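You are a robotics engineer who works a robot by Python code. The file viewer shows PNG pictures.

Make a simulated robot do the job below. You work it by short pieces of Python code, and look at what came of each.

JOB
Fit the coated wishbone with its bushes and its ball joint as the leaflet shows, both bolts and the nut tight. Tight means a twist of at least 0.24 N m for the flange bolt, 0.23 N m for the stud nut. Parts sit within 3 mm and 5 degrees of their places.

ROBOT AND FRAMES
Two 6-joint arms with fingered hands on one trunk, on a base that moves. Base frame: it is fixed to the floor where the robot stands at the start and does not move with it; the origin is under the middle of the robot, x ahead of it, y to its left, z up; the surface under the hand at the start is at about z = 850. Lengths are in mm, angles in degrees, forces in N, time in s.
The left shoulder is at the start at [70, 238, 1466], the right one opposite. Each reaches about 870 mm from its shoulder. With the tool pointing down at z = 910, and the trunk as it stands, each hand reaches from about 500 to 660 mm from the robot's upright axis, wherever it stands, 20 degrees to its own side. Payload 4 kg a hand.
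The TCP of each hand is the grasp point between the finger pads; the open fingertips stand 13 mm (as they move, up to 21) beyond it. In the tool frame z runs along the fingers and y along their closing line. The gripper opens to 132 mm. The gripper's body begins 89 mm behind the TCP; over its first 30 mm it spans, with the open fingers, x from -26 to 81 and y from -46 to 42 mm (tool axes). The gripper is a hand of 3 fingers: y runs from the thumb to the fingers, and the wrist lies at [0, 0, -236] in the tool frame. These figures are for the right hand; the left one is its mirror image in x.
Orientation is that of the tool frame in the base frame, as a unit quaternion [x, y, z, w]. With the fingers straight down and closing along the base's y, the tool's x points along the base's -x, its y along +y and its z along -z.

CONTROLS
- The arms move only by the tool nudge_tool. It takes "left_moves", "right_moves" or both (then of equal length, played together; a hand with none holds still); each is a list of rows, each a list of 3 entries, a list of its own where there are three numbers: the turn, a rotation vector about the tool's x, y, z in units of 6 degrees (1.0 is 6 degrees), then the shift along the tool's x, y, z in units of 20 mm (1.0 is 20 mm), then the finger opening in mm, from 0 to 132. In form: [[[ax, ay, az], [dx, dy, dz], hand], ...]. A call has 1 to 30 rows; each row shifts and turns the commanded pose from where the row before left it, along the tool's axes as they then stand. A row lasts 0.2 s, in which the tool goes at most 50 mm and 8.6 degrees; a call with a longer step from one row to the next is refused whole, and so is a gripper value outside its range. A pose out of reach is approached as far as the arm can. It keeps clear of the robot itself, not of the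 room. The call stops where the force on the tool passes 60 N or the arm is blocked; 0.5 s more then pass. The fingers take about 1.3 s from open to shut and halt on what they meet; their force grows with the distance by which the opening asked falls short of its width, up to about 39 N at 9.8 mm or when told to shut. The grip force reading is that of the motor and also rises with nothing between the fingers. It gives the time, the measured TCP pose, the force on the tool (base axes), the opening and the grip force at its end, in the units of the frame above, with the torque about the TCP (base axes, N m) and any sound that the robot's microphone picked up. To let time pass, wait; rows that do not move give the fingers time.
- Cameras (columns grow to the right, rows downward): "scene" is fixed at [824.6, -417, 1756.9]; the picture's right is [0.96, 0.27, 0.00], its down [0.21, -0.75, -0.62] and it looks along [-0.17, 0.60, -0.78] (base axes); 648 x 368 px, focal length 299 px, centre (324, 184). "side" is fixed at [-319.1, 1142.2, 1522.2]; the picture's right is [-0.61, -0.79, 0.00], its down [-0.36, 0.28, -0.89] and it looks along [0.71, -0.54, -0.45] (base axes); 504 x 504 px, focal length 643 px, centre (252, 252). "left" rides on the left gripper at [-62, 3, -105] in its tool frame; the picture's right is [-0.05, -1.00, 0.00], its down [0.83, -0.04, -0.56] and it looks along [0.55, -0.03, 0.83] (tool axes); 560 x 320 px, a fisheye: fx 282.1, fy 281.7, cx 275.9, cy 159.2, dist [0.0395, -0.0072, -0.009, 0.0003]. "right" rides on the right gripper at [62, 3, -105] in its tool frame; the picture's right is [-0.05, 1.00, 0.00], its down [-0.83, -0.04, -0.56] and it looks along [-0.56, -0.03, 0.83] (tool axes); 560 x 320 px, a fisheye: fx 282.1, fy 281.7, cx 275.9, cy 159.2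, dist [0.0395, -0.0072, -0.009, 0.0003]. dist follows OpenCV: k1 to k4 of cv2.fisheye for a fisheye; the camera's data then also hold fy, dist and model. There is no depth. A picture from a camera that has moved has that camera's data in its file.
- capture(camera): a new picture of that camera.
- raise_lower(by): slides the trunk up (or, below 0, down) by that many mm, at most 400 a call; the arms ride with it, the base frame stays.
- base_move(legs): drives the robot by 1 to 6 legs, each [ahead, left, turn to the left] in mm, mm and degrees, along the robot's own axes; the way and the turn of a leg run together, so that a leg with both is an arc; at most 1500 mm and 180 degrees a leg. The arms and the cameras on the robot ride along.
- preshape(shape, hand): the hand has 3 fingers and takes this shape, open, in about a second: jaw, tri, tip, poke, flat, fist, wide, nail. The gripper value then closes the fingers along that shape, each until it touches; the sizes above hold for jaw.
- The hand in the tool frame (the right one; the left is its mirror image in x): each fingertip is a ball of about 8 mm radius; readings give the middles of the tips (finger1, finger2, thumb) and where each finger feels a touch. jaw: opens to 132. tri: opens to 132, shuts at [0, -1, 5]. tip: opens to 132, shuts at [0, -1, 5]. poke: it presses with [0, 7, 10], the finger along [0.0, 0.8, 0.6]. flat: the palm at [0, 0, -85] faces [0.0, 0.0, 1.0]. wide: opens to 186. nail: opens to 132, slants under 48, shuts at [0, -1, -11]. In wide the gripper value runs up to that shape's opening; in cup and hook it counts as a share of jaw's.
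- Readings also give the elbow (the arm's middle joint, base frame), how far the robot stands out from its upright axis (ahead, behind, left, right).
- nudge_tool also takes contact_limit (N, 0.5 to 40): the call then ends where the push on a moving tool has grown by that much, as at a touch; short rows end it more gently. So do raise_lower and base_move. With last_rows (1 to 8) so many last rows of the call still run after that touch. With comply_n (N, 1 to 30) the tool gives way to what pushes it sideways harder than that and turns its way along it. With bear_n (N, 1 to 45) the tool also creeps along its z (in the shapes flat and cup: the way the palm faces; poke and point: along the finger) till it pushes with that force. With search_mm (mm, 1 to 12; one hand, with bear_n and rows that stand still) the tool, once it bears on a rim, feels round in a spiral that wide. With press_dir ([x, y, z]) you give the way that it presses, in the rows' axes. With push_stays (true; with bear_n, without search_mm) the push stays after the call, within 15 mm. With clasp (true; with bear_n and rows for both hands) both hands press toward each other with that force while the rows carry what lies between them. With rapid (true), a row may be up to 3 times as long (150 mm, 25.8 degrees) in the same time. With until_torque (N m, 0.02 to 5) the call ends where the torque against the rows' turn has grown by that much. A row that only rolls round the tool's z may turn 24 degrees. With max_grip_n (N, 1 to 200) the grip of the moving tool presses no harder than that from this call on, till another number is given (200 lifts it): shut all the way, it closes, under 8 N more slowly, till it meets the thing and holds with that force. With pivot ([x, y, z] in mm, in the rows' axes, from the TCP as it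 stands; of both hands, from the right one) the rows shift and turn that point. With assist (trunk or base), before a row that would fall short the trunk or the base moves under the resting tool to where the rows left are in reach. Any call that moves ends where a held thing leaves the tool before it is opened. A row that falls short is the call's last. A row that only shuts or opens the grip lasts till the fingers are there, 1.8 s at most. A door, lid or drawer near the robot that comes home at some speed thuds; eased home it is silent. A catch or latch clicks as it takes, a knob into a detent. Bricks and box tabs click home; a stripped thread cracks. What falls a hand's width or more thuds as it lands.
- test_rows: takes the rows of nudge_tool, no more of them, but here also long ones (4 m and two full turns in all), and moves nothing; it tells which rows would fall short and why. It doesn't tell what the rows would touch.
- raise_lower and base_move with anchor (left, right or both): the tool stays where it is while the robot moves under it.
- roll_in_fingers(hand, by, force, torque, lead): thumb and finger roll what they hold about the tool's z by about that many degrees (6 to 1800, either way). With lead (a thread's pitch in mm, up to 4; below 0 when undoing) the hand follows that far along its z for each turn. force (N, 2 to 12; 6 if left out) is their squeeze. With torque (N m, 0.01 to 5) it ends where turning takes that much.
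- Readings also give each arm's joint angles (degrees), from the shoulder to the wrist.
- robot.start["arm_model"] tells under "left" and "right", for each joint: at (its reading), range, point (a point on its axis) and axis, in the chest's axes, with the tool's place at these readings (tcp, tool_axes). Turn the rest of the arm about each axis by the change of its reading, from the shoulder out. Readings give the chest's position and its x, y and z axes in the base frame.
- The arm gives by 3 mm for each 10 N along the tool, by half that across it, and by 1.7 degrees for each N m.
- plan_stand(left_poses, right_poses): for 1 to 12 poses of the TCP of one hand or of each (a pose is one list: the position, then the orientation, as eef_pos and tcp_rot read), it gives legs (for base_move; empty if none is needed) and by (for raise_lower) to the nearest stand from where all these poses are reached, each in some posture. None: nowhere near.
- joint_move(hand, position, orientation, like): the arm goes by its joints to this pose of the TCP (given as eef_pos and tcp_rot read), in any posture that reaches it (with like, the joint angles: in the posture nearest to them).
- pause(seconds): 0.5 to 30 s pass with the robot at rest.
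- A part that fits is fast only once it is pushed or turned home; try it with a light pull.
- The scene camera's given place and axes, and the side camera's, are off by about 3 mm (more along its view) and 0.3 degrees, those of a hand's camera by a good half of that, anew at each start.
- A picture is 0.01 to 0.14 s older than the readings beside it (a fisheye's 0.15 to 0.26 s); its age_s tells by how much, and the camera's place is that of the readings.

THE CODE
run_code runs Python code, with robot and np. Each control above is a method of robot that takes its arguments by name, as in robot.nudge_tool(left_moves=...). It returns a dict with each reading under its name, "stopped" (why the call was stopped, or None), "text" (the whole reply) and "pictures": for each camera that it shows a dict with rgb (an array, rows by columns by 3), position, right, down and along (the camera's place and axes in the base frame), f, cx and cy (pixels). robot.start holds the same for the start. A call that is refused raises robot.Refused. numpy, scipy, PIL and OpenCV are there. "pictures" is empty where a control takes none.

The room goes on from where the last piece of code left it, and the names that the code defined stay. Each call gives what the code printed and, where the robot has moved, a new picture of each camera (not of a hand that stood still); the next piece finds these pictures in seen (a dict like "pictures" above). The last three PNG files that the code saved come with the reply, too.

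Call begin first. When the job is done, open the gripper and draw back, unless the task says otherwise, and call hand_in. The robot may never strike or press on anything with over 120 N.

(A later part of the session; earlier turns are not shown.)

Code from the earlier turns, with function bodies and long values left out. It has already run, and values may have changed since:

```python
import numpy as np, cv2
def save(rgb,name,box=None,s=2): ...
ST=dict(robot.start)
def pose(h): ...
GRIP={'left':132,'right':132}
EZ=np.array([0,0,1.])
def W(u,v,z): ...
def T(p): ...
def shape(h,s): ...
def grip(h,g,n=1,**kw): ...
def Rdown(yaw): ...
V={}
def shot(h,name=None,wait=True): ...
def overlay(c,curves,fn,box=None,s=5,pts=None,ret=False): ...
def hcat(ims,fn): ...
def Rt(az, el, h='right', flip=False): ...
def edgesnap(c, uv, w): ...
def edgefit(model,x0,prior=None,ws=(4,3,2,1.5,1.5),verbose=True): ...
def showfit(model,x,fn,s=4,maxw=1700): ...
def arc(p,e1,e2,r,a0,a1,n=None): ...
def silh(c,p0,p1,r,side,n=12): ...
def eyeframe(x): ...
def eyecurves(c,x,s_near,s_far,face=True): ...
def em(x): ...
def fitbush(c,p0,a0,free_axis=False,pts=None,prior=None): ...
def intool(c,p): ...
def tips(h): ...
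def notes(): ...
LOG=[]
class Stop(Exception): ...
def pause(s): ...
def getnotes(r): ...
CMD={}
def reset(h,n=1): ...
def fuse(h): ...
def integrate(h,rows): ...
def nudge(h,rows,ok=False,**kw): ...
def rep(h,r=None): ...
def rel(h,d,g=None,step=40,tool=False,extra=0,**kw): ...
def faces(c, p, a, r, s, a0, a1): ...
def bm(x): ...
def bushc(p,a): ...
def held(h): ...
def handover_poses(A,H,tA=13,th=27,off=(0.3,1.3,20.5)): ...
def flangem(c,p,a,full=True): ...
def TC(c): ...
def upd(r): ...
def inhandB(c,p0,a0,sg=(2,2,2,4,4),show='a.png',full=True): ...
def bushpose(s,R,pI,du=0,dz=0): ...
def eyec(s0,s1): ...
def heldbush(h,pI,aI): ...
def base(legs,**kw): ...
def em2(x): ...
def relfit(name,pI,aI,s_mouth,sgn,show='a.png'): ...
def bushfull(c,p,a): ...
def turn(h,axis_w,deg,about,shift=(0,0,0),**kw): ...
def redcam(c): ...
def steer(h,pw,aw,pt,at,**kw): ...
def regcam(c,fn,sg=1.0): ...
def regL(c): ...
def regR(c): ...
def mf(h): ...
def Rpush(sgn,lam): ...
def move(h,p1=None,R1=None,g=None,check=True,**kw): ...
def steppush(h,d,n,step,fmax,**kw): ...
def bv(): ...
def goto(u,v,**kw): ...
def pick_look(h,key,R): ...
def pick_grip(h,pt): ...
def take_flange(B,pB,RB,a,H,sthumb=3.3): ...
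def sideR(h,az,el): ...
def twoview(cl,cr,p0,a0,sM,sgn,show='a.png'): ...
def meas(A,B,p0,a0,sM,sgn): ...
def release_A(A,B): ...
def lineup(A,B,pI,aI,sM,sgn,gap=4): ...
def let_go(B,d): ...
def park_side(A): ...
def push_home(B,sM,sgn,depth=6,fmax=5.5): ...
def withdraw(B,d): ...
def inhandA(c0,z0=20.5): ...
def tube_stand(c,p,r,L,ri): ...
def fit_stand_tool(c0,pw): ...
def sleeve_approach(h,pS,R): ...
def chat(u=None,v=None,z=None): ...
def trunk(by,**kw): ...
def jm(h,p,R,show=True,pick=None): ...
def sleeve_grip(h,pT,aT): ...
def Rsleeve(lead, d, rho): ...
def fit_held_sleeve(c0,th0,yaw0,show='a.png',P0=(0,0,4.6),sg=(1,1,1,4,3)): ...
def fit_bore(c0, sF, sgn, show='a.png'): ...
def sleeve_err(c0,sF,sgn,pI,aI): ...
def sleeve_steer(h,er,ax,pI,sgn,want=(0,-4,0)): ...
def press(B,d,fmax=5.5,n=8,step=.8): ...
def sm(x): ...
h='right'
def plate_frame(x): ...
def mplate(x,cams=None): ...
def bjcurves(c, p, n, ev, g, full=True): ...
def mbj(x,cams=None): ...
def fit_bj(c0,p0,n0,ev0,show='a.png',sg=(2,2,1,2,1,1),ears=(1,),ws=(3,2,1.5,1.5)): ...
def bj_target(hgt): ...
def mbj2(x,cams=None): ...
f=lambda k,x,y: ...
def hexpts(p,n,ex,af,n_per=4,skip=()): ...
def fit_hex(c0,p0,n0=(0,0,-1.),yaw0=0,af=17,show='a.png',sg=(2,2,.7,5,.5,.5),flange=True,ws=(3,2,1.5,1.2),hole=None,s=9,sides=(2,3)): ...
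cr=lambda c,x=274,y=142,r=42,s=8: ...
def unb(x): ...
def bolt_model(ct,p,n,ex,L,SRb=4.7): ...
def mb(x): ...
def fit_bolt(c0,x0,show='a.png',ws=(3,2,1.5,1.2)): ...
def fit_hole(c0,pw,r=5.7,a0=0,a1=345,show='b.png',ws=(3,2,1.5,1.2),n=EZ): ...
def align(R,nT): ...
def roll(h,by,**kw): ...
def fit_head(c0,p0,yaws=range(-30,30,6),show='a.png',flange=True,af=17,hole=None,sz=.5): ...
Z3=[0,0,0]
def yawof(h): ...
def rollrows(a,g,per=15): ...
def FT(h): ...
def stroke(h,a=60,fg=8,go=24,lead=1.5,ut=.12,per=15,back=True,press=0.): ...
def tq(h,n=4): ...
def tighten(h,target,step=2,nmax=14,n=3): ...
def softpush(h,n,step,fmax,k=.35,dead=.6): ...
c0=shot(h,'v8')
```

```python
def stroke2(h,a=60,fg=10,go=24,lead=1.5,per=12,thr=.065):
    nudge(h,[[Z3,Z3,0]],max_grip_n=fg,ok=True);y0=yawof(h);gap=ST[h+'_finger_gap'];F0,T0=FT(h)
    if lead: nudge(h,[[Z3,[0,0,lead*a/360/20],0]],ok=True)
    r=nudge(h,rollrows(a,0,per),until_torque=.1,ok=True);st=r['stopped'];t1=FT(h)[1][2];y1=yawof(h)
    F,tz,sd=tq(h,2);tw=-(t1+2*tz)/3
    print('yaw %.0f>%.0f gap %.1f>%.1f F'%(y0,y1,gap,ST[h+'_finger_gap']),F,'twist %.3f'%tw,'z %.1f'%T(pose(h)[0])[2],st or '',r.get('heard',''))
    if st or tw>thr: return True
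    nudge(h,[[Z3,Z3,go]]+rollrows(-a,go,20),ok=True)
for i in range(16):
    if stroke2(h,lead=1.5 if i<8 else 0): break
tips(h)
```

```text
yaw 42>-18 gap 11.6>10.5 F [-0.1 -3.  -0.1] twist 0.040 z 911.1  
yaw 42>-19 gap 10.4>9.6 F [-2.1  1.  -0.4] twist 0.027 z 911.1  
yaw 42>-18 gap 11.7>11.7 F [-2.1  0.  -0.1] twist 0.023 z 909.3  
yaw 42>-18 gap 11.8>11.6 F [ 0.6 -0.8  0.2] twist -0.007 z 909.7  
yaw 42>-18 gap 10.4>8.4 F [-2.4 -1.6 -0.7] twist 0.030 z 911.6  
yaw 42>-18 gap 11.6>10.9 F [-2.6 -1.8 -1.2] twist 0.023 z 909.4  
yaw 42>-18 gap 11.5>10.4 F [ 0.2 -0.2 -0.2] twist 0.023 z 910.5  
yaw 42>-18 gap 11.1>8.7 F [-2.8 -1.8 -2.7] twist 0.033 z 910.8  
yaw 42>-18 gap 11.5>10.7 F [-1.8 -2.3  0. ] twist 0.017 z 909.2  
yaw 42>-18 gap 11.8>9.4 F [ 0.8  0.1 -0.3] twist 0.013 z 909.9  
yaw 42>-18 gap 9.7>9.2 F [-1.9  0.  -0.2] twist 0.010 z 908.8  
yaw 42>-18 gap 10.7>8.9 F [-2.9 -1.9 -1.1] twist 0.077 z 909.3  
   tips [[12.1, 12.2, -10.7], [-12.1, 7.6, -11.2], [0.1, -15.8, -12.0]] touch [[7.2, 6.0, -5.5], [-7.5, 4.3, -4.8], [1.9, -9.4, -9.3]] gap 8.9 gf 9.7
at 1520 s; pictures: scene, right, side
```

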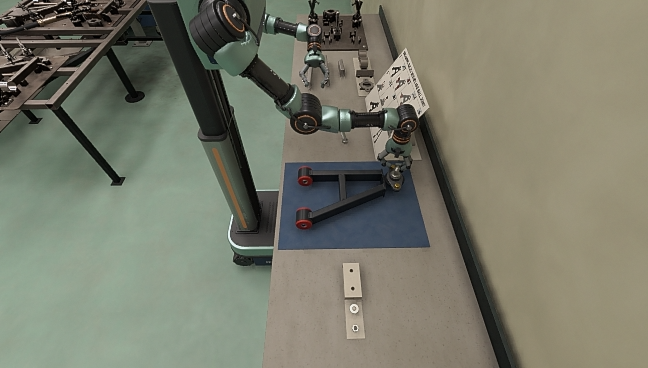

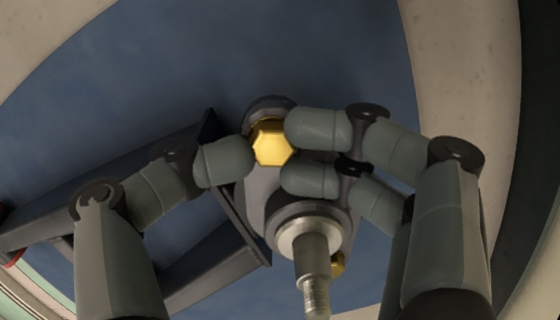

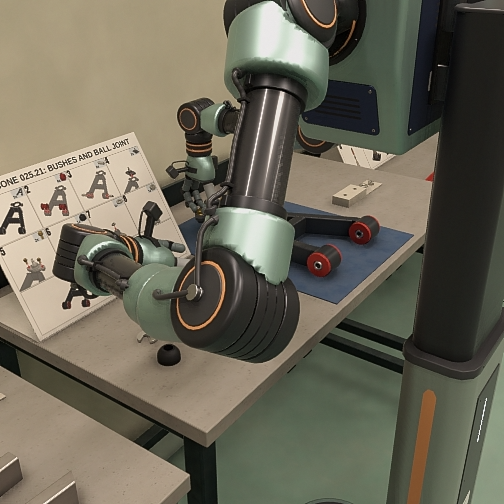

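```python
nudge(h,[[Z3,Z3,26]],ok=True);nudge(h,rollrows(-30,26,15))
rel(h,[0,0,38],step=10);shape(h,'tip');grip(h,24,n=1)
rel(h,[0,0,-14],step=7)
c0=shot(h,'v9');p0=c0['tR'].T@(W(942.5,113.6,919.6)-c0['tp']);print(p0,T(CMD[h][0]),yawof(h));pH,yH=fit_head(c0,p0,yaws=[0])
```

```text
right t=1523.7 T [941.8 113.8 948.6] F [-0.4  0.   0.1] Tq [0.03, 0.01, 0.01] gap 25.9 gf 0.0
right t=1528.0 T [943.9 114.3 933.2] F [-1.1  0.6  0.9] Tq [-0.05, -0.03, 0.03] gap 24.4 gf 0.1
[-0.4 -1.5 13.6] [942.3 113.4 933.7] 11.803697642780444
head [ 0.1 -0.4 13.7] yaw 3.1 score 0.57 world [943.5 114.3 919.5]
at 1529 s; pictures: scene, right, side, a.png
```

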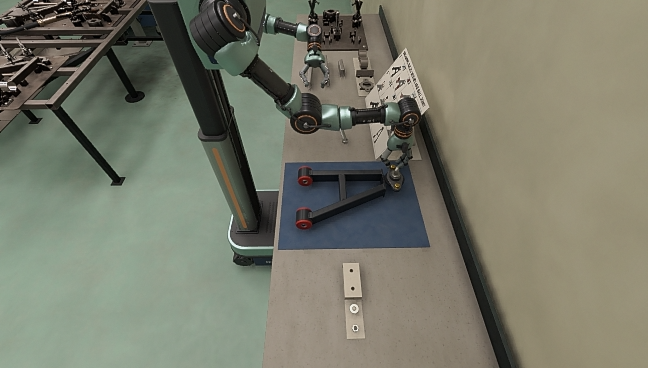

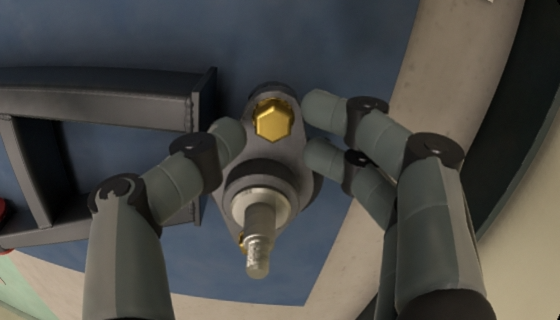

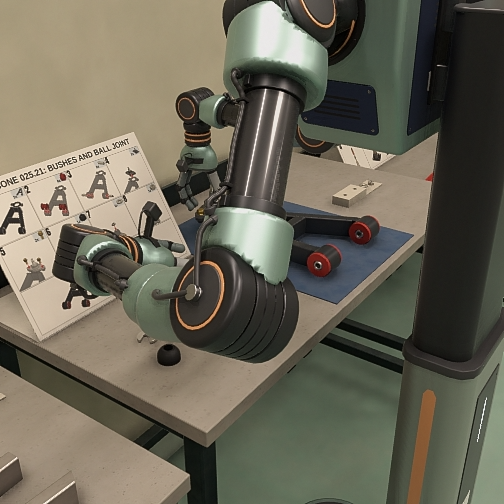

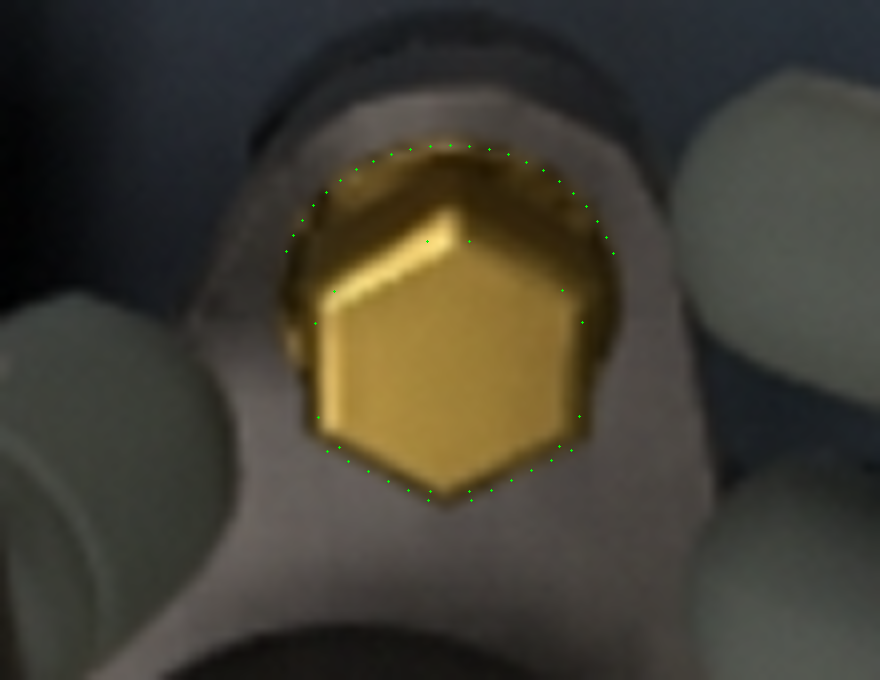

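```python
TZ0=0.
rel(h,[.1,-.4,4],tool=True,g=21);rel(h,[0,0,-2.8],step=1,extra=2);print(T(CMD[h][0]),FT(h)[0])
grip(h,0,max_grip_n=10,n=2);tips(h);print(FT(h)[0])
grip(h,0,max_grip_n=35,n=2);tips(h);print(tq(h))
tighten(h,.37,step=3,nmax=10)
```

```text
right t=1529.2 T [942.  113.6 929.2] F [-0.2 -0.2  0.1] Tq [0.02, 0.04, 0.02] gap 22.5 gf 0.1
right t=1530.3 T [942.5 113.  926.4] F [ 0.4  0.5 -0.3] Tq [-0.03, 0.01, -0.02] gap 21.3 gf 0.0
[942.  113.4 926.7] [ 0.1 -0.4  0.1]
   tips [[11.8, 10.7, 5.2], [-12.0, 9.2, 4.9], [0.6, -16.2, 4.5]] touch [[5.6, 8.1, 7.1], [-6.2, 5.9, 5.9], [-0.5, -9.4, 6.1]] gap 7.8 gf 7.6
[ 0.1 -0.3 -0.6]
   tips [[11.4, 8.1, 3.6], [-11.6, 4.6, 4.0], [-0.3, -7.9, 0.1]] touch [[7.0, 5.4, 12.3], [-7.2, 2.0, 11.7], [-1.8, -9.0, 11.1]] gap 6.9 gf 29.4
(array([-0.8, -0.3, -4.7]), np.float64(0.037570120896027015), np.float64(0.023875884227773893))
yaw 9.1 F [-0.   0.5 -5.1] twist 0.053 +-0.021 gap 6.9 gf 35.4 [[5.8, 5.4, 12.4], [-7.2, 2.2, 12.0], [-2.3, -8.8, 11.1]] 
yaw 6.0 F [ 0.2  1.  -3.3] twist 0.083 +-0.021 gap 6.9 gf 34.9 [[6.7, 6.1, 13.0], [-7.1, 2.0, 12.0], [-2.7, -9.0, 11.0]] 
yaw 3.1 F [-0.1 -0.7 -3.9] twist 0.100 +-0.014 gap 6.9 gf 34.7 [[6.7, 5.9, 12.3], [-6.9, 2.3, 11.9], [-2.5, -9.3, 10.8]] 
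yaw 0.3 F [ 0.1 -1.  -3.9] twist 0.113 +-0.012 gap 6.9 gf 35.2 [[7.3, 5.7, 11.7], [-7.2, 2.3, 11.8], [-3.6, -9.9, 10.8]] 
yaw -2.9 F [-1.7 -1.  -4. ] twist 0.090 +-0.014 gap 6.9 gf 35.0 [[7.0, 6.7, 11.7], [-7.2, 2.4, 12.2], [-2.9, -9.5, 11.2]] 
yaw -5.9 F [-1.4 -0.9 -4. ] twist 0.137 +-0.017 gap 6.9 gf 35.2 [[6.3, 5.6, 12.1], [-6.8, 0.9, 12.1], [-2.9, -9.3, 11.3]] 
yaw -8.7 F [-1.2  0.7 -3.6] twist 0.140 +-0.022 gap 6.9 gf 35.0 [[6.3, 5.7, 12.3], [-6.8, 1.8, 12.2], [-3.3, -9.4, 11.4]] 
yaw -12.1 F [-1.3 -0.9 -5.9] twist 0.143 +-0.009 gap 6.9 gf 35.0 [[7.0, 5.7, 11.7], [-6.8, 2.2, 11.3], [-3.2, -8.9, 10.3]] 
yaw -14.7 F [-0.4 -1.3 -5.5] twist 0.153 +-0.012 gap 6.9 gf 34.7 [[7.2, 6.2, 11.8], [-7.2, 2.4, 12.1], [-2.8, -8.5, 10.6]] 
yaw -17.9 F [-0.7 -1.8 -7.5] twist 0.170 +-0.016 gap 6.9 gf 35.4 [[7.5, 6.1, 12.8], [-7.3, 2.5, 11.9], [-3.2, -9.1, 11.1]]
at 1555 s; pictures: scene, right, side
```

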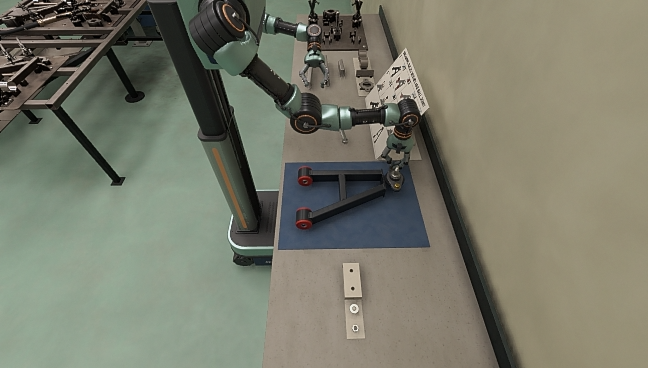

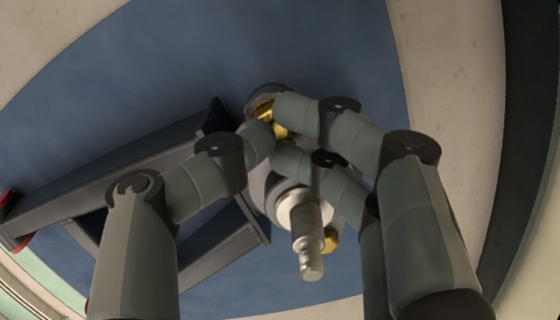

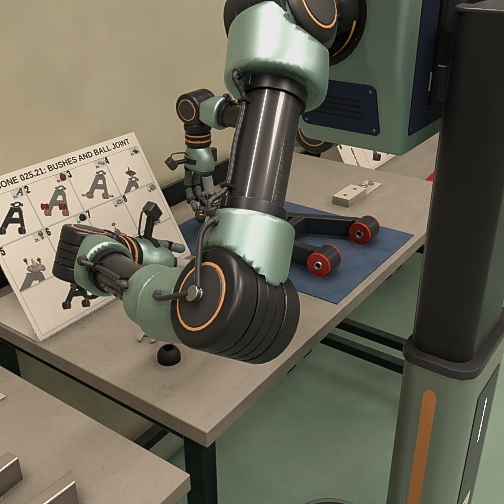

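```python
def regrip(h,a,back=2):
    nudge(h,rollrows(-back,0,3)+[[Z3,Z3,0]],ok=True)
    grip(h,0,max_grip_n=8,n=1,ok=True);grip(h,22,n=1,ok=True);tips(h)
    nudge(h,rollrows(-(a-back),22,15)+[[Z3,Z3,22]]*2,ok=True);print('free',FT(h),yawof(h))
    c0=shot(h);pH,yH=fit_head(c0,[0,0,7.2],yaws=[0])
    return pH
def firm(h,fg=35):
    grip(h,0,max_grip_n=10,n=2);tips(h)
    grip(h,0,max_grip_n=fg,n=2);tips(h);print(tq(h))
pH=regrip(h,62)
firm(h);tighten(h,.37,step=3,nmax=19)
```

```text
tips [[12.3, 18.5, 5.1], [-11.0, 19.1, 4.7], [-0.8, -20.3, 4.4]] touch None gap 22.4 gf 0.0
free (array([-0.1,  0.3,  0.2]), array([ 0., -0.,  0.])) 43.70686627028223
head [-0.2  1.1  7.5] yaw 2.9 score 0.74 world [942.2 114.5 919.2]
   tips [[11.5, 11.5, 5.5], [-12.0, 9.1, 5.1], [0.5, -14.5, 3.5]] touch [[5.2, 8.3, 7.2], [-5.9, 5.6, 6.3], [-0.5, -7.7, 6.4]] gap 5.9 gf 6.8
   tips [[12.4, 8.4, 4.2], [-11.4, 6.6, 3.8], [0.2, -6.5, 1.4]] touch [[7.3, 5.9, 11.8], [-7.0, 4.5, 11.5], [-1.7, -8.4, 10.8]] gap 5.2 gf 24.5
(array([-0.6,  0.7, -5.3]), np.float64(0.04501847287923848), np.float64(0.016537872530183798))
yaw 41.3 F [-0.8  0.8 -5. ] twist 0.180 +-0.000 gap 5.1 gf 34.9 [[6.3, 5.4, 12.7], [-6.7, 3.7, 11.7], [-0.3, -7.7, 10.4]] 
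yaw 38.5 F [-0.5  0.6 -5.3] twist 0.180 +-0.022 gap 5.1 gf 34.9 [[6.5, 5.4, 12.9], [-6.4, 4.2, 12.0], [-0.3, -8.5, 10.8]] 
yaw 35.1 F [-0.7  0.9 -5.3] twist 0.167 +-0.012 gap 5.1 gf 35.6 [[6.8, 6.2, 13.3], [-7.4, 4.1, 12.1], [0.5, -7.8, 10.8]] 
yaw 32.1 F [ 0.4 -0.6 -5.6] twist 0.187 +-0.024 gap 5.1 gf 35.1 [[6.9, 4.8, 12.9], [-6.7, 4.3, 11.9], [-0.5, -7.3, 11.2]] 
yaw 29.2 F [ 1.5  0.1 -5.7] twist 0.193 +-0.024 gap 5.1 gf 35.5 [[7.7, 6.0, 13.3], [-7.4, 4.0, 11.9], [1.2, -8.3, 11.1]] 
yaw 26.2 F [ 0.3 -0.5 -5.6] twist 0.190 +-0.008 gap 5.1 gf 35.2 [[7.2, 4.7, 12.8], [-7.5, 4.0, 11.9], [1.7, -7.5, 11.1]] 
yaw 23.3 F [ 1.   0.9 -4.7] twist 0.217 +-0.033 gap 5.1 gf 34.8 [[7.2, 5.4, 12.9], [-6.4, 3.3, 12.0], [1.4, -7.9, 11.3]] 
yaw 20.3 F [ 1.1  1.4 -5.3] twist 0.247 +-0.019 gap 5.1 gf 35.1 [[7.1, 6.1, 13.5], [-7.8, 4.0, 12.7], [1.6, -7.5, 11.7]] 
yaw 17.2 F [ 0.2 -0.8 -5.8] twist 0.290 +-0.000 gap 5.1 gf 35.3 [[7.1, 5.0, 13.3], [-6.5, 4.1, 11.8], [1.9, -8.6, 11.3]] 
yaw 14.3 F [ 0.1 -1.  -6.1] twist 0.323 +-0.017 gap 5.1 gf 35.6 [[7.0, 5.8, 13.4], [-6.6, 4.1, 11.8], [2.4, -8.1, 10.9]] 
yaw 11.5 F [ 0.1 -1.1 -5.9] twist 0.350 +-0.016 gap 5.1 gf 35.2 [[7.8, 4.8, 13.1], [-7.1, 3.5, 11.9], [3.4, -7.8, 11.0]] 
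yaw 8.9 F [ 0.1 -1.  -5.9] twist 0.364 +-0.019 gap 5.1 gf 35.1 [[7.1, 4.0, 12.9], [-6.5, 4.5, 12.1], [3.3, -7.9, 11.0]] 
yaw 5.7 F [ 0.2 -0.8 -5.8] twist 0.407 +-0.025 gap 5.1 gf 34.9 [[7.3, 4.9, 12.8], [-7.4, 4.1, 11.4], [2.9, -7.9, 10.8]]
at 1590 s; pictures: scene, right, side, a.png
```

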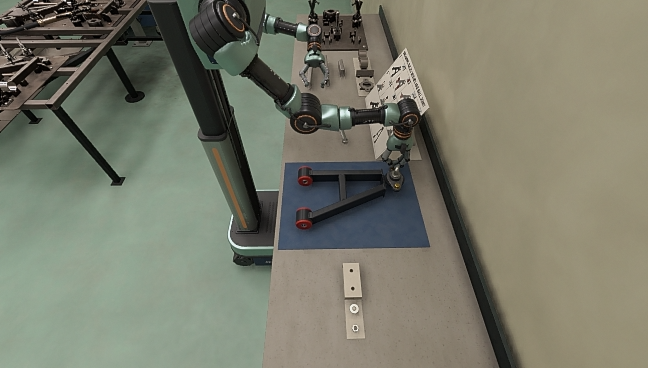

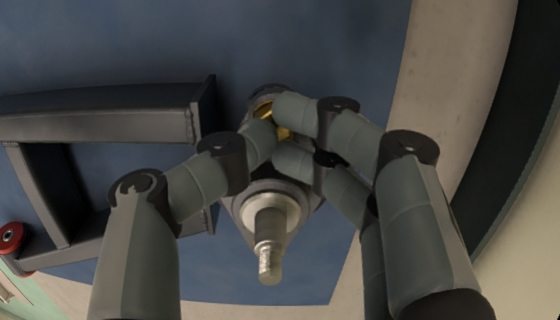

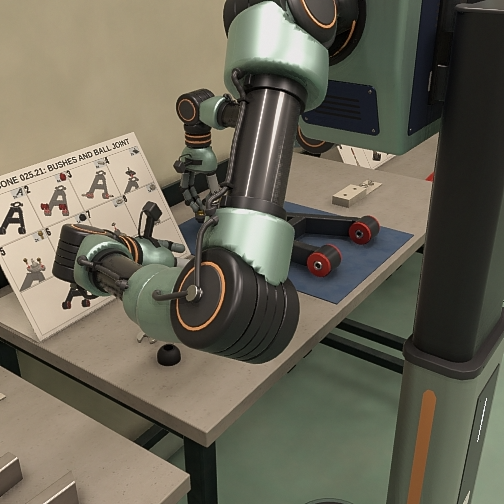

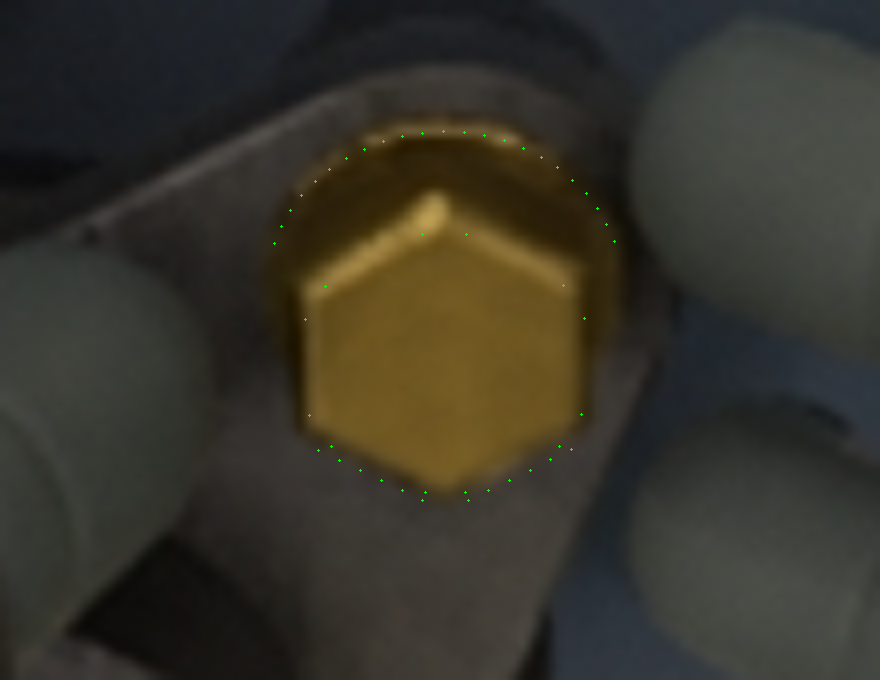

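```python
nudge(h,rollrows(-4,0,2)+[[Z3,Z3,0]],ok=True)
grip(h,0,max_grip_n=8,n=1,ok=True);grip(h,26,n=1,ok=True);rel(h,[0,0,8],step=4,ok=True);print('zero',tq(h,6))
c0=shot(h,'v10');save(c0['rgb'],'b.png',box=(210,60,340,170),s=6)
rel(h,[0,5,55],step=12)
move(h,W(942,24,992),Rdown(14),step=20,astep=6)
move(h,W(942,24,936),Rdown(14),step=12)
c0=shot(h,'v11');p0=c0['tR'].T@(W(942,24.3,919.6)-c0['tp']);print(p0);pH,yH=fit_head(c0,p0,yaws=[-4])
```

```text
right t=1593.4 T [941.  112.4 935.8] F [ 0.1 -0.3  0.4] Tq [-0.03, -0.0, 0.05] gap 25.3 gf 0.0
zero (array([-0. , -0.2, -0. ]), np.float64(-0.0016372660679126142), np.float64(0.012168207889337534))
right t=1598.3 T [939.9 119.  989.6] F [-0.2  0.8 -0.1] Tq [-0.02, -0.01, 0.02] gap 25.3 gf 0.1
right t=1599.8 T [943.1  24.2 992.9] err [1.1 0.2 0.9] ang 0.6 F [-0.7  0.7  0. ] gap 25.3 gf 0.1
right t=1601.2 T [944.   25.1 935.5] err [ 2.   1.1 -0.5] ang 0.4 F [ 0.5 -0.7  0. ] gap 25.3 gf 0.0
[-0.4 -2.1 15.9]
head [ 0.5 -0.3 16.5] yaw -0.2 score 0.55 world [943.6  25.6 919. ]
at 1602 s; pictures: scene, right, side, b.png, a.png
```

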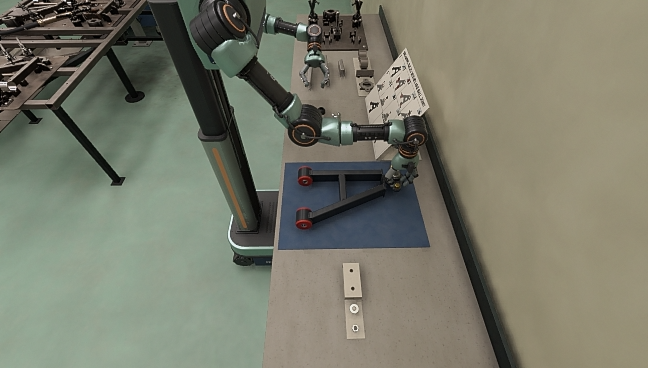

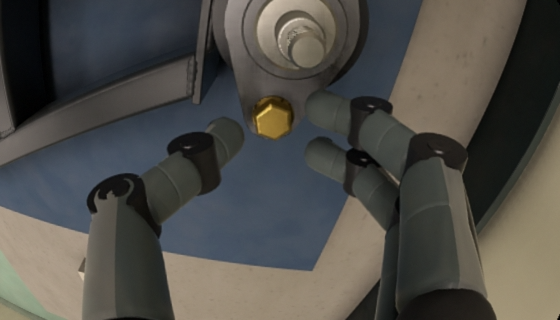

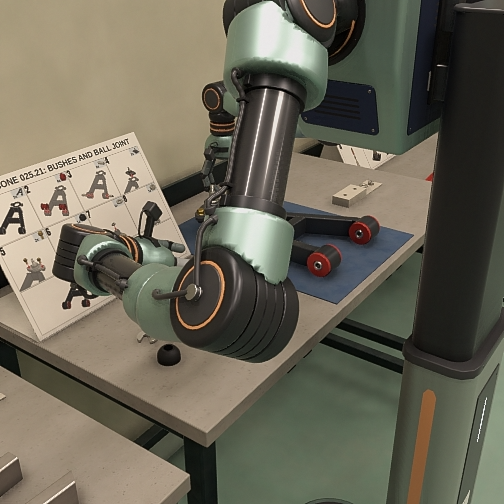

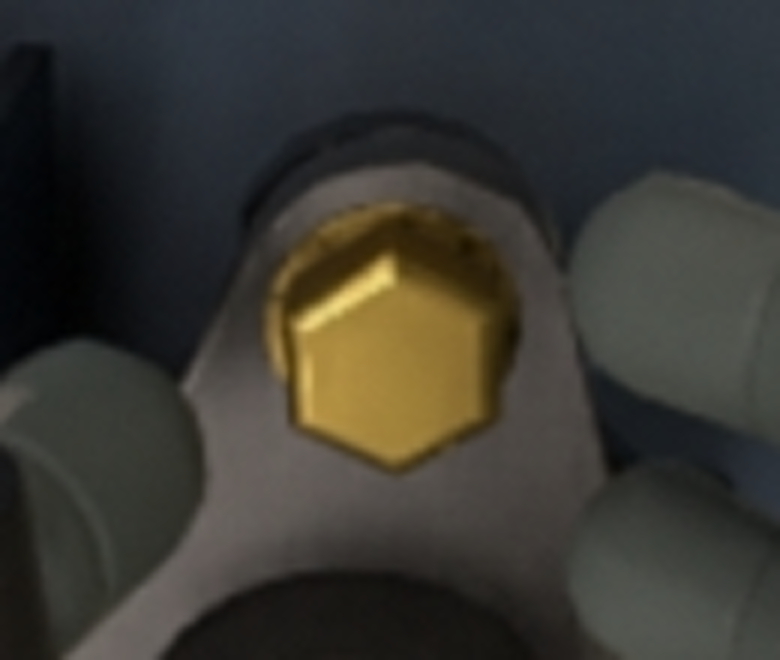

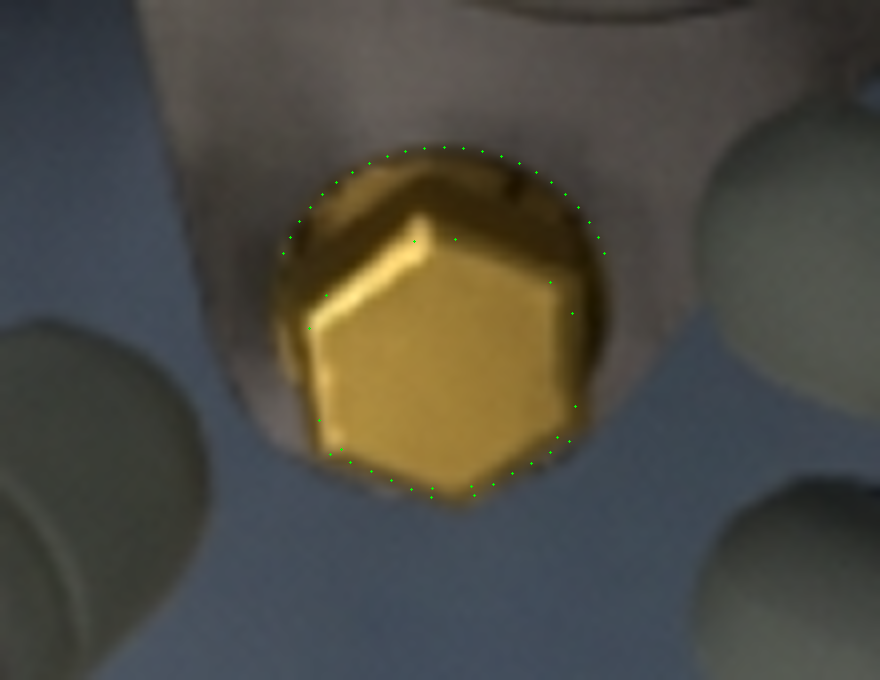

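```python
rel(h,[.2,-.6,6],tool=True,g=21);print(T(CMD[h][0]));rel(h,[0,0,926.6-T(CMD[h][0])[2]],step=1,extra=2);print(T(CMD[h][0]),FT(h)[0])
firm(h);tighten(h,.37,step=2.5,nmax=14)
```

```text
right t=1602.4 T [942.5  23.7 929.3] F [-0.1  0.2  0.2] Tq [0.01, 0.01, 0.01] gap 22.7 gf 0.1
[941.8  24.1 929.8]
right t=1603.8 T [942.   24.6 925.8] F [ 1.5 -0.3 -0.2] Tq [0.01, -0.02, -0.01] gap 20.0 gf 0.1
[941.8  24.2 926.5] [ 0.2  0.5 -0.2]
   tips [[11.3, 6.7, 5.2], [-12.5, 9.6, 6.3], [0.0, -16.9, 4.1]] touch [[7.5, 6.0, 15.1], None, None] gap 8.5 gf 4.5
   tips [[11.7, 4.6, 2.8], [-12.2, 5.6, 4.3], [-0.4, -9.5, 1.1]] touch [[7.1, 1.8, 12.3], [-7.4, 3.5, 12.3], [2.4, -10.1, 9.6]] gap 6.8 gf 27.4
(array([ 1.5,  0.2, -4.2]), np.float64(-0.06511386261324294), np.float64(0.011201582756812484))
yaw 12.1 F [ 1.   1.  -3.5] twist 0.207 +-0.024 gap 6.7 gf 34.7 [[7.1, 1.0, 11.5], [-7.3, 3.7, 12.6], [2.8, -9.5, 9.7]] 
yaw 10.0 F [ 1.4 -0.5 -4. ] twist 0.230 +-0.008 gap 6.7 gf 35.4 [[7.2, 1.1, 11.9], [-7.3, 3.8, 12.0], [1.3, -9.2, 9.4]] 
yaw 7.2 F [ 1.4 -0.7 -4. ] twist 0.253 +-0.009 gap 6.5 gf 34.5 [[6.9, 0.7, 11.9], [-7.1, 4.5, 11.8], [1.5, -10.0, 10.5]] 
yaw 4.6 F [ 1.3 -1.  -4.1] twist 0.240 +-0.043 gap 6.5 gf 34.8 [[6.6, 1.1, 12.5], [-7.0, 5.4, 12.4], [1.7, -9.8, 10.2]] 
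yaw 2.4 F [ 0.8  0.3 -5.1] twist 0.220 +-0.016 gap 6.5 gf 35.1 [[7.0, 0.4, 12.5], [-7.3, 5.2, 12.4], [0.5, -9.4, 9.4]] 
yaw -0.2 F [ 1.4 -1.6 -5.8] twist 0.230 +-0.022 gap 6.5 gf 34.8 [[6.6, 0.7, 12.1], [-8.3, 4.9, 11.9], [0.7, -10.5, 10.2]] 
yaw -2.9 F [ 2.5 -1.6 -5.6] twist 0.207 +-0.017 gap 6.4 gf 35.4 [[6.8, -0.2, 13.0], [-8.4, 5.2, 11.6], [0.5, -10.0, 10.1]] 
yaw -5.2 F [ 2.1 -3.2 -6.2] twist 0.196 +-0.009 gap 6.4 gf 34.7 [[6.9, -0.6, 11.4], [-8.5, 5.0, 12.5], [0.2, -9.7, 9.7]] 
yaw -7.8 F [ 2.3 -1.8 -6. ] twist 0.170 +-0.014 gap 6.2 gf 35.1 [[7.4, -0.7, 11.1], [-7.5, 5.3, 11.9], [-0.6, -9.6, 10.3]] 
yaw -10.4 F [ 2.2 -1.9 -5.6] twist 0.140 +-0.008 gap 6.1 gf 35.0 [[6.7, -1.8, 10.9], [-8.5, 5.5, 12.2], [-0.5, -9.2, 10.1]] 
yaw -13.0 F [ 2.6 -2.1 -5.7] twist 0.126 +-0.019 gap 6.1 gf 35.1 [[6.8, -1.8, 9.1], [-7.8, 5.7, 10.5], [-1.2, -8.6, 9.7]] 
yaw -15.4 F [ 2.3 -2.2 -5.6] twist 0.137 +-0.012 gap 6.1 gf 34.7 [[6.2, -0.3, 6.1], [-7.9, 6.6, 12.5], [-1.7, -9.0, 10.0]] 
yaw -18.2 F [ 0.4 -1.9 -5.7] twist 0.110 +-0.029 gap 6.1 gf 34.7 [[6.9, -2.3, 7.2], [-8.0, 6.0, 12.0], [-0.6, -8.9, 9.1]] 
yaw -20.9 F [-1.3 -2.9 -6.4] twist 0.060 +-0.000 gap 5.9 gf 35.0 [None, [-6.8, 5.9, 11.7], [0.0, -9.1, 8.0]]
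at 1637 s; pictures: scene, right, side
```

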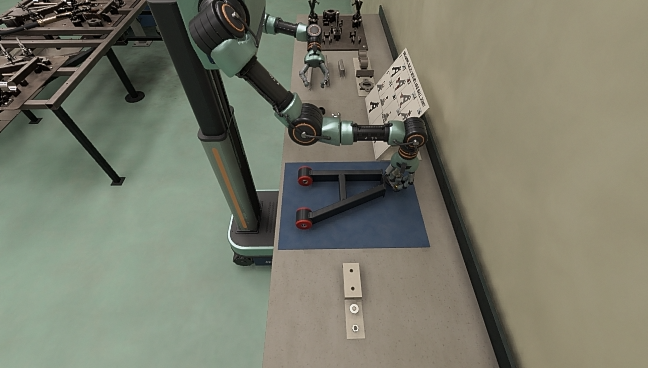

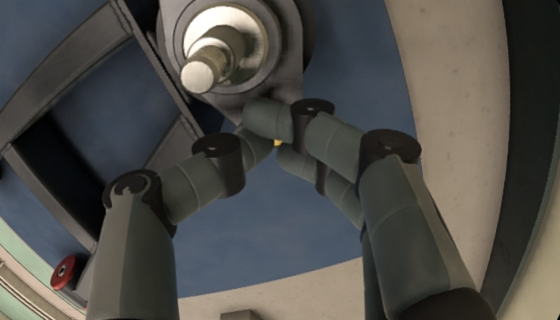

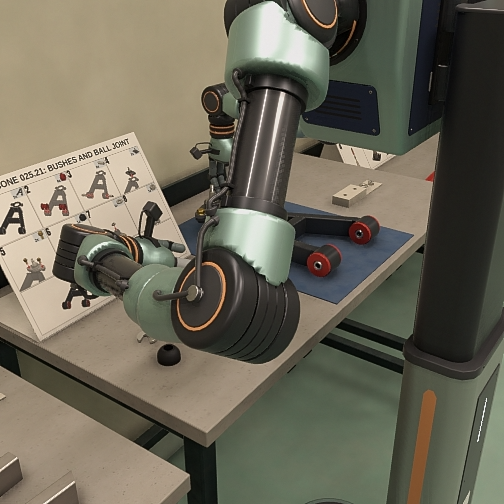

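```python
print([(l.get('clock'),l.get('heard')) for l in LOG if l.get('heard')])
grip(h,0,max_grip_n=8,n=1,ok=True);grip(h,24,n=2,ok=True);tips(h);rel(h,[0,0,9],step=4,ok=True)
nudge(h,rollrows(yawof(h)-14,24,15));print(yawof(h))
c0=shot(h,'v12');hcat([cr(V['v11'],274,118,r=36,s=10),cr(c0,274,118,r=36,s=10)],'a.png')
```

```text
[(250.7, 'snap'), (336.5, 'snap'), (422.4, 'snap'), (504.2, 'snap')]
   tips [[12.3, 20.4, 6.7], [-12.3, 19.9, 5.7], [0.5, -21.1, 3.8]] touch None gap 23.2 gf 0.1
right t=1640.4 T [942.1  25.4 934.4] F [ 0.  -0.3 -0.2] Tq [0.02, -0.02, 0.02] gap 23.2 gf 0.0
14.419788443298087
at 1642 s; pictures: scene, right, side, a.png
```

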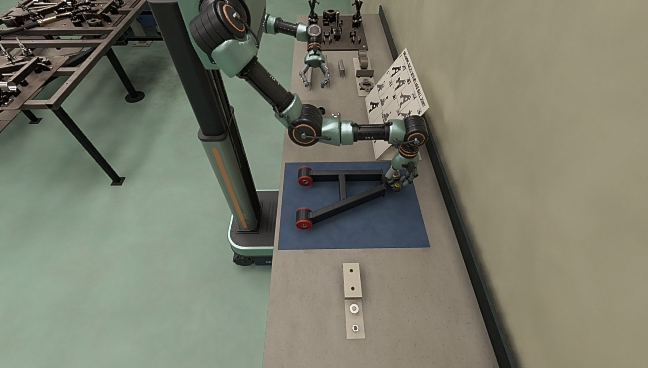

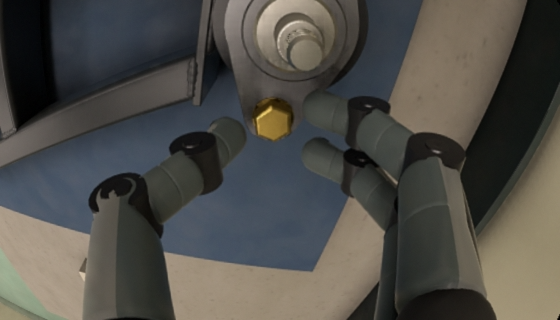

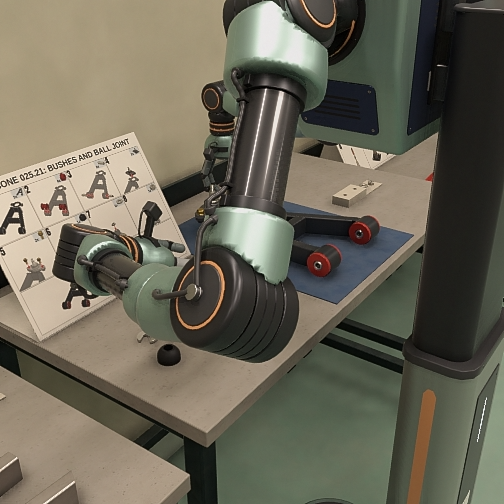

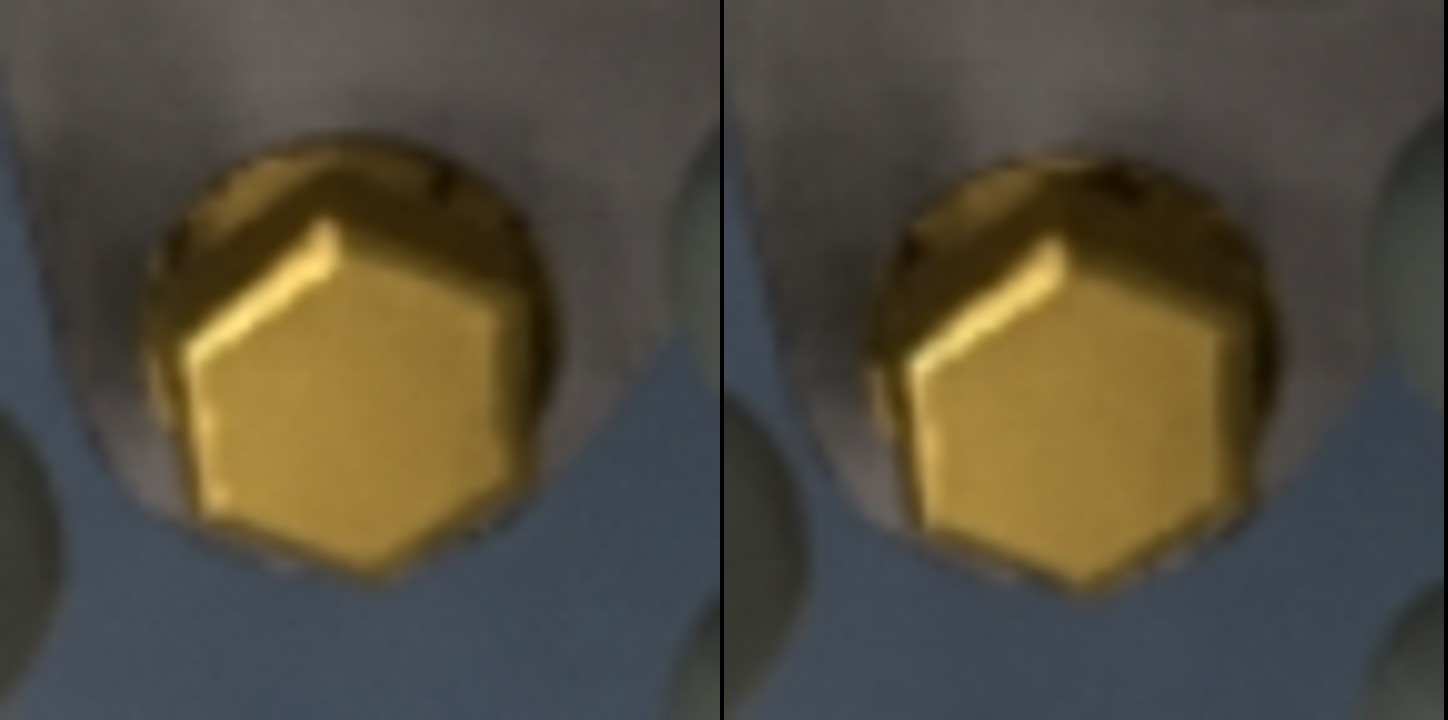

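```python
nudge(h,rollrows(-3.5,24,15))
c0=shot(h);p0=np.array([0,0,T(CMD[h][0])[2]-919.4]);pH,yH=fit_head(c0,p0,yaws=[2],show=None,sz=.2)
rel(h,[pH[0]-.2,pH[1]-1.0,5],tool=True,g=21);rel(h,[0,0,926.9-T(CMD[h][0])[2]],step=1,extra=2);print(T(CMD[h][0]),FT(h)[0])
c0=shot(h);pH,yH=fit_head(c0,[0,1,7.5],yaws=[2],sz=.2)
firm(h)
```

```text
head [ 0.6 -0.4 16.5] yaw -0.7 score 0.50 world [942.1  24.9 919.2]
right t=1643.4 T [940.8  23.6 930.1] F [-0.5  0.1 -0.1] Tq [0.0, -0.02, -0.01] gap 20.9 gf 0.0
right t=1644.7 T [940.7  24.5 926.8] F [ 0.1 -0.8 -0.6] Tq [0.03, 0.0, 0.01] gap 20.8 gf 0.0
[940.9  24.2 926.9] [ 0.1 -0.1 -0. ]
head [-0.2  0.8  7.6] yaw 0.0 score 0.47 world [941.5  24.6 919.2]
   tips [[11.9, 9.7, 5.0], [-11.6, 12.0, 4.5], [-0.3, -13.2, 3.9]] touch [[6.4, 5.9, 8.4], [-6.0, 9.3, 6.1], [0.5, -7.3, 6.0]] gap 7.5 gf 9.4
   tips [[11.4, 7.0, 4.6], [-12.2, 7.7, 4.0], [0.1, -6.6, 0.8]] touch [[6.9, 4.7, 11.9], [-7.9, 5.7, 11.8], [-3.2, -7.3, 10.3]] gap 5.6 gf 34.4
(array([-0.1, -2.5, -6.9]), np.float64(0.0725831932201899), np.float64(0.02864221060118325))
at 1649 s; pictures: scene, right, side, a.png
```

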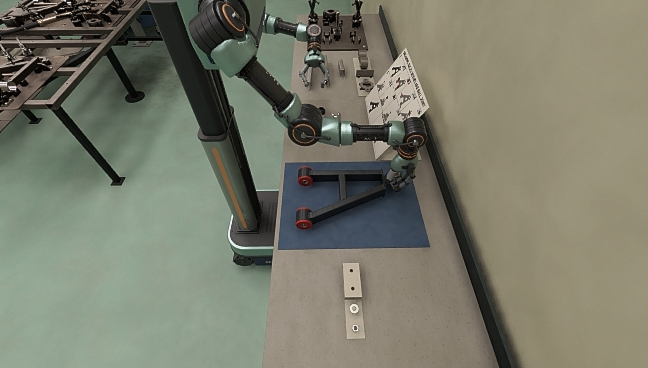

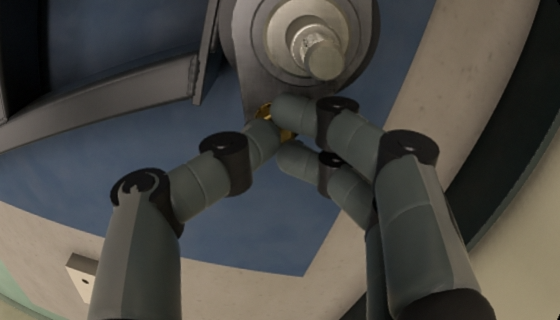

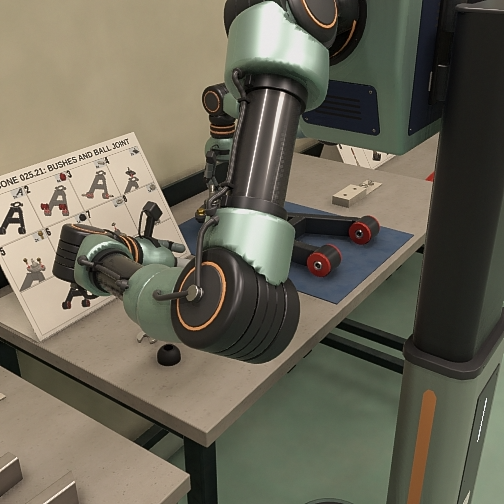

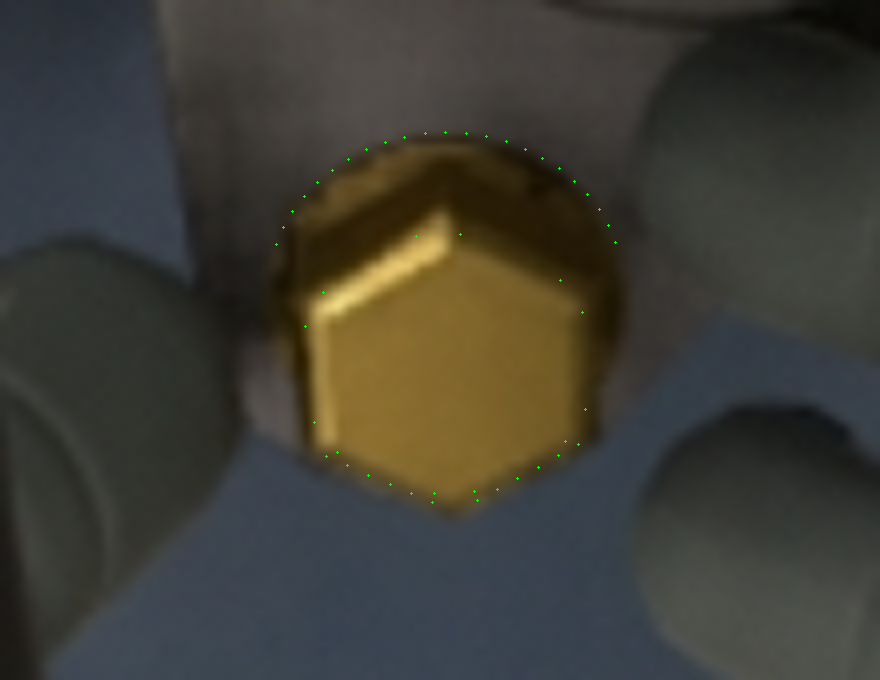

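```python
def tighten(h,target,step=2,nmax=14,n=3):
    best=-1
    for i in range(nmax):
        r=nudge(h,[[[0,0,step/6],Z3,0]],ok=True);F,tz,sd=tq(h,n);tw=TZ0-tz
        print('yaw %.1f'%yawof(h),'F',F,'twist %.3f +-%.3f'%(tw,sd),'gap',ST[h+'_finger_gap'],'gf',ST[h+'_grip_force'],ST.get(h+'_touch'),r.get('heard',''))
        best=max(best,tw)
        if tw>target or np.hypot(*F[:2])>9 or r['stopped'] or tw<best-.06: break
tighten(h,.37,step=3,nmax=14)
```

```text
yaw 15.0 F [-0.1 -2.7 -7. ] twist 0.167 +-0.005 gap 5.7 gf 34.9 [[7.2, 4.2, 12.3], [-7.0, 6.2, 12.2], [-0.2, -6.5, 11.0]] 
yaw 12.1 F [-0.3 -2.9 -7.3] twist 0.340 +-0.008 gap 5.7 gf 35.1 [[6.8, 4.2, 11.5], [-7.1, 5.6, 11.7], [2.8, -7.4, 11.1]] 
yaw 9.1 F [-0.1 -3.4 -7.5] twist 0.287 +-0.021 gap 5.6 gf 35.5 [[7.2, 4.2, 11.8], [-7.2, 7.0, 11.5], [2.2, -6.8, 10.7]] 
yaw 6.3 F [ 1.2 -3.3 -7.3] twist 0.287 +-0.009 gap 5.7 gf 35.1 [[7.0, 3.3, 12.1], [-6.7, 6.5, 11.9], [2.8, -6.9, 10.8]] 
yaw 3.3 F [ 0.9 -4.9 -8.1] twist 0.276 +-0.009 gap 6.0 gf 35.3 [[6.8, 4.1, 12.9], [-7.7, 7.8, 11.5], [1.7, -6.4, 10.7]]
at 1659 s; pictures: scene, right, side
```

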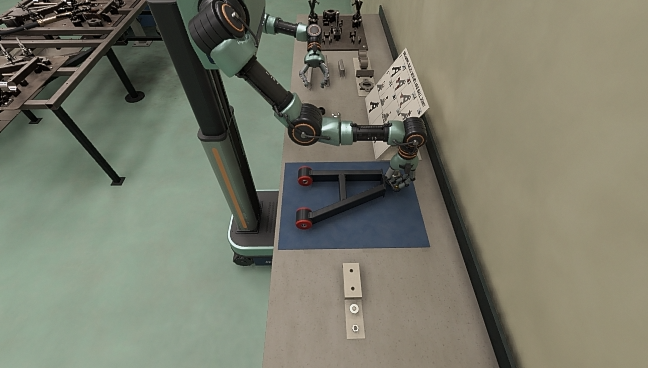

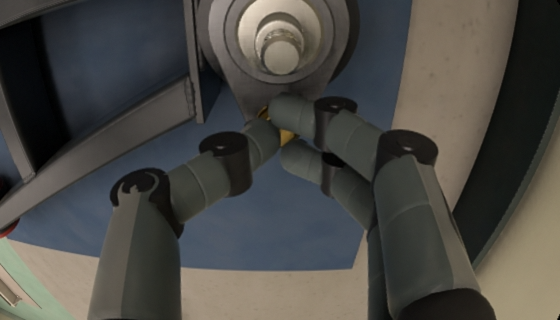

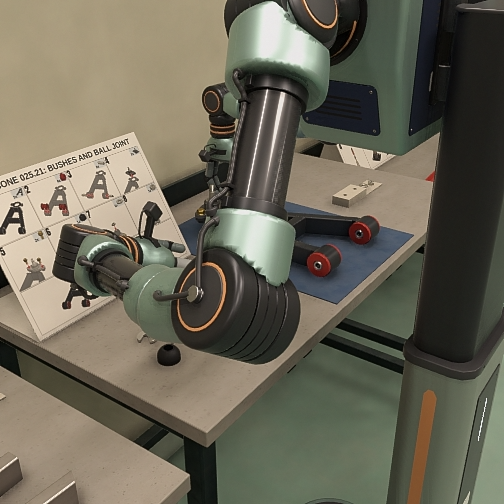

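```python
nudge(h,rollrows(-4,0,2)+[[Z3,Z3,0]],ok=True)
grip(h,0,max_grip_n=8,n=1,ok=True);grip(h,24,n=2,ok=True);rel(h,[0,0,8.5],step=4,ok=True)
nudge(h,rollrows(yawof(h)-14.3,24,15));print(yawof(h))
c0=shot(h,'v13');hcat([cr(V['v11'],274,118,r=28,s=10),cr(V['v12'],274,118,r=28,s=10),cr(c0,275,118,r=28,s=10)],'a.png')
for k in ('v11','v12','v13'): y=T(V[k]['tR'][:,1]);print(k,np.degrees(np.arctan2(y[1],y[0])))
```

```text
right t=1663.5 T [940.7  24.2 935.4] F [-0.6  0.4  0.2] Tq [0.01, -0.01, 0.0] gap 23.5 gf 0.2
14.732490937991123
v11 14.319696196232819
v12 14.419788443298087
v13 14.732490937991123
at 1665 s; pictures: scene, right, side, a.png
```

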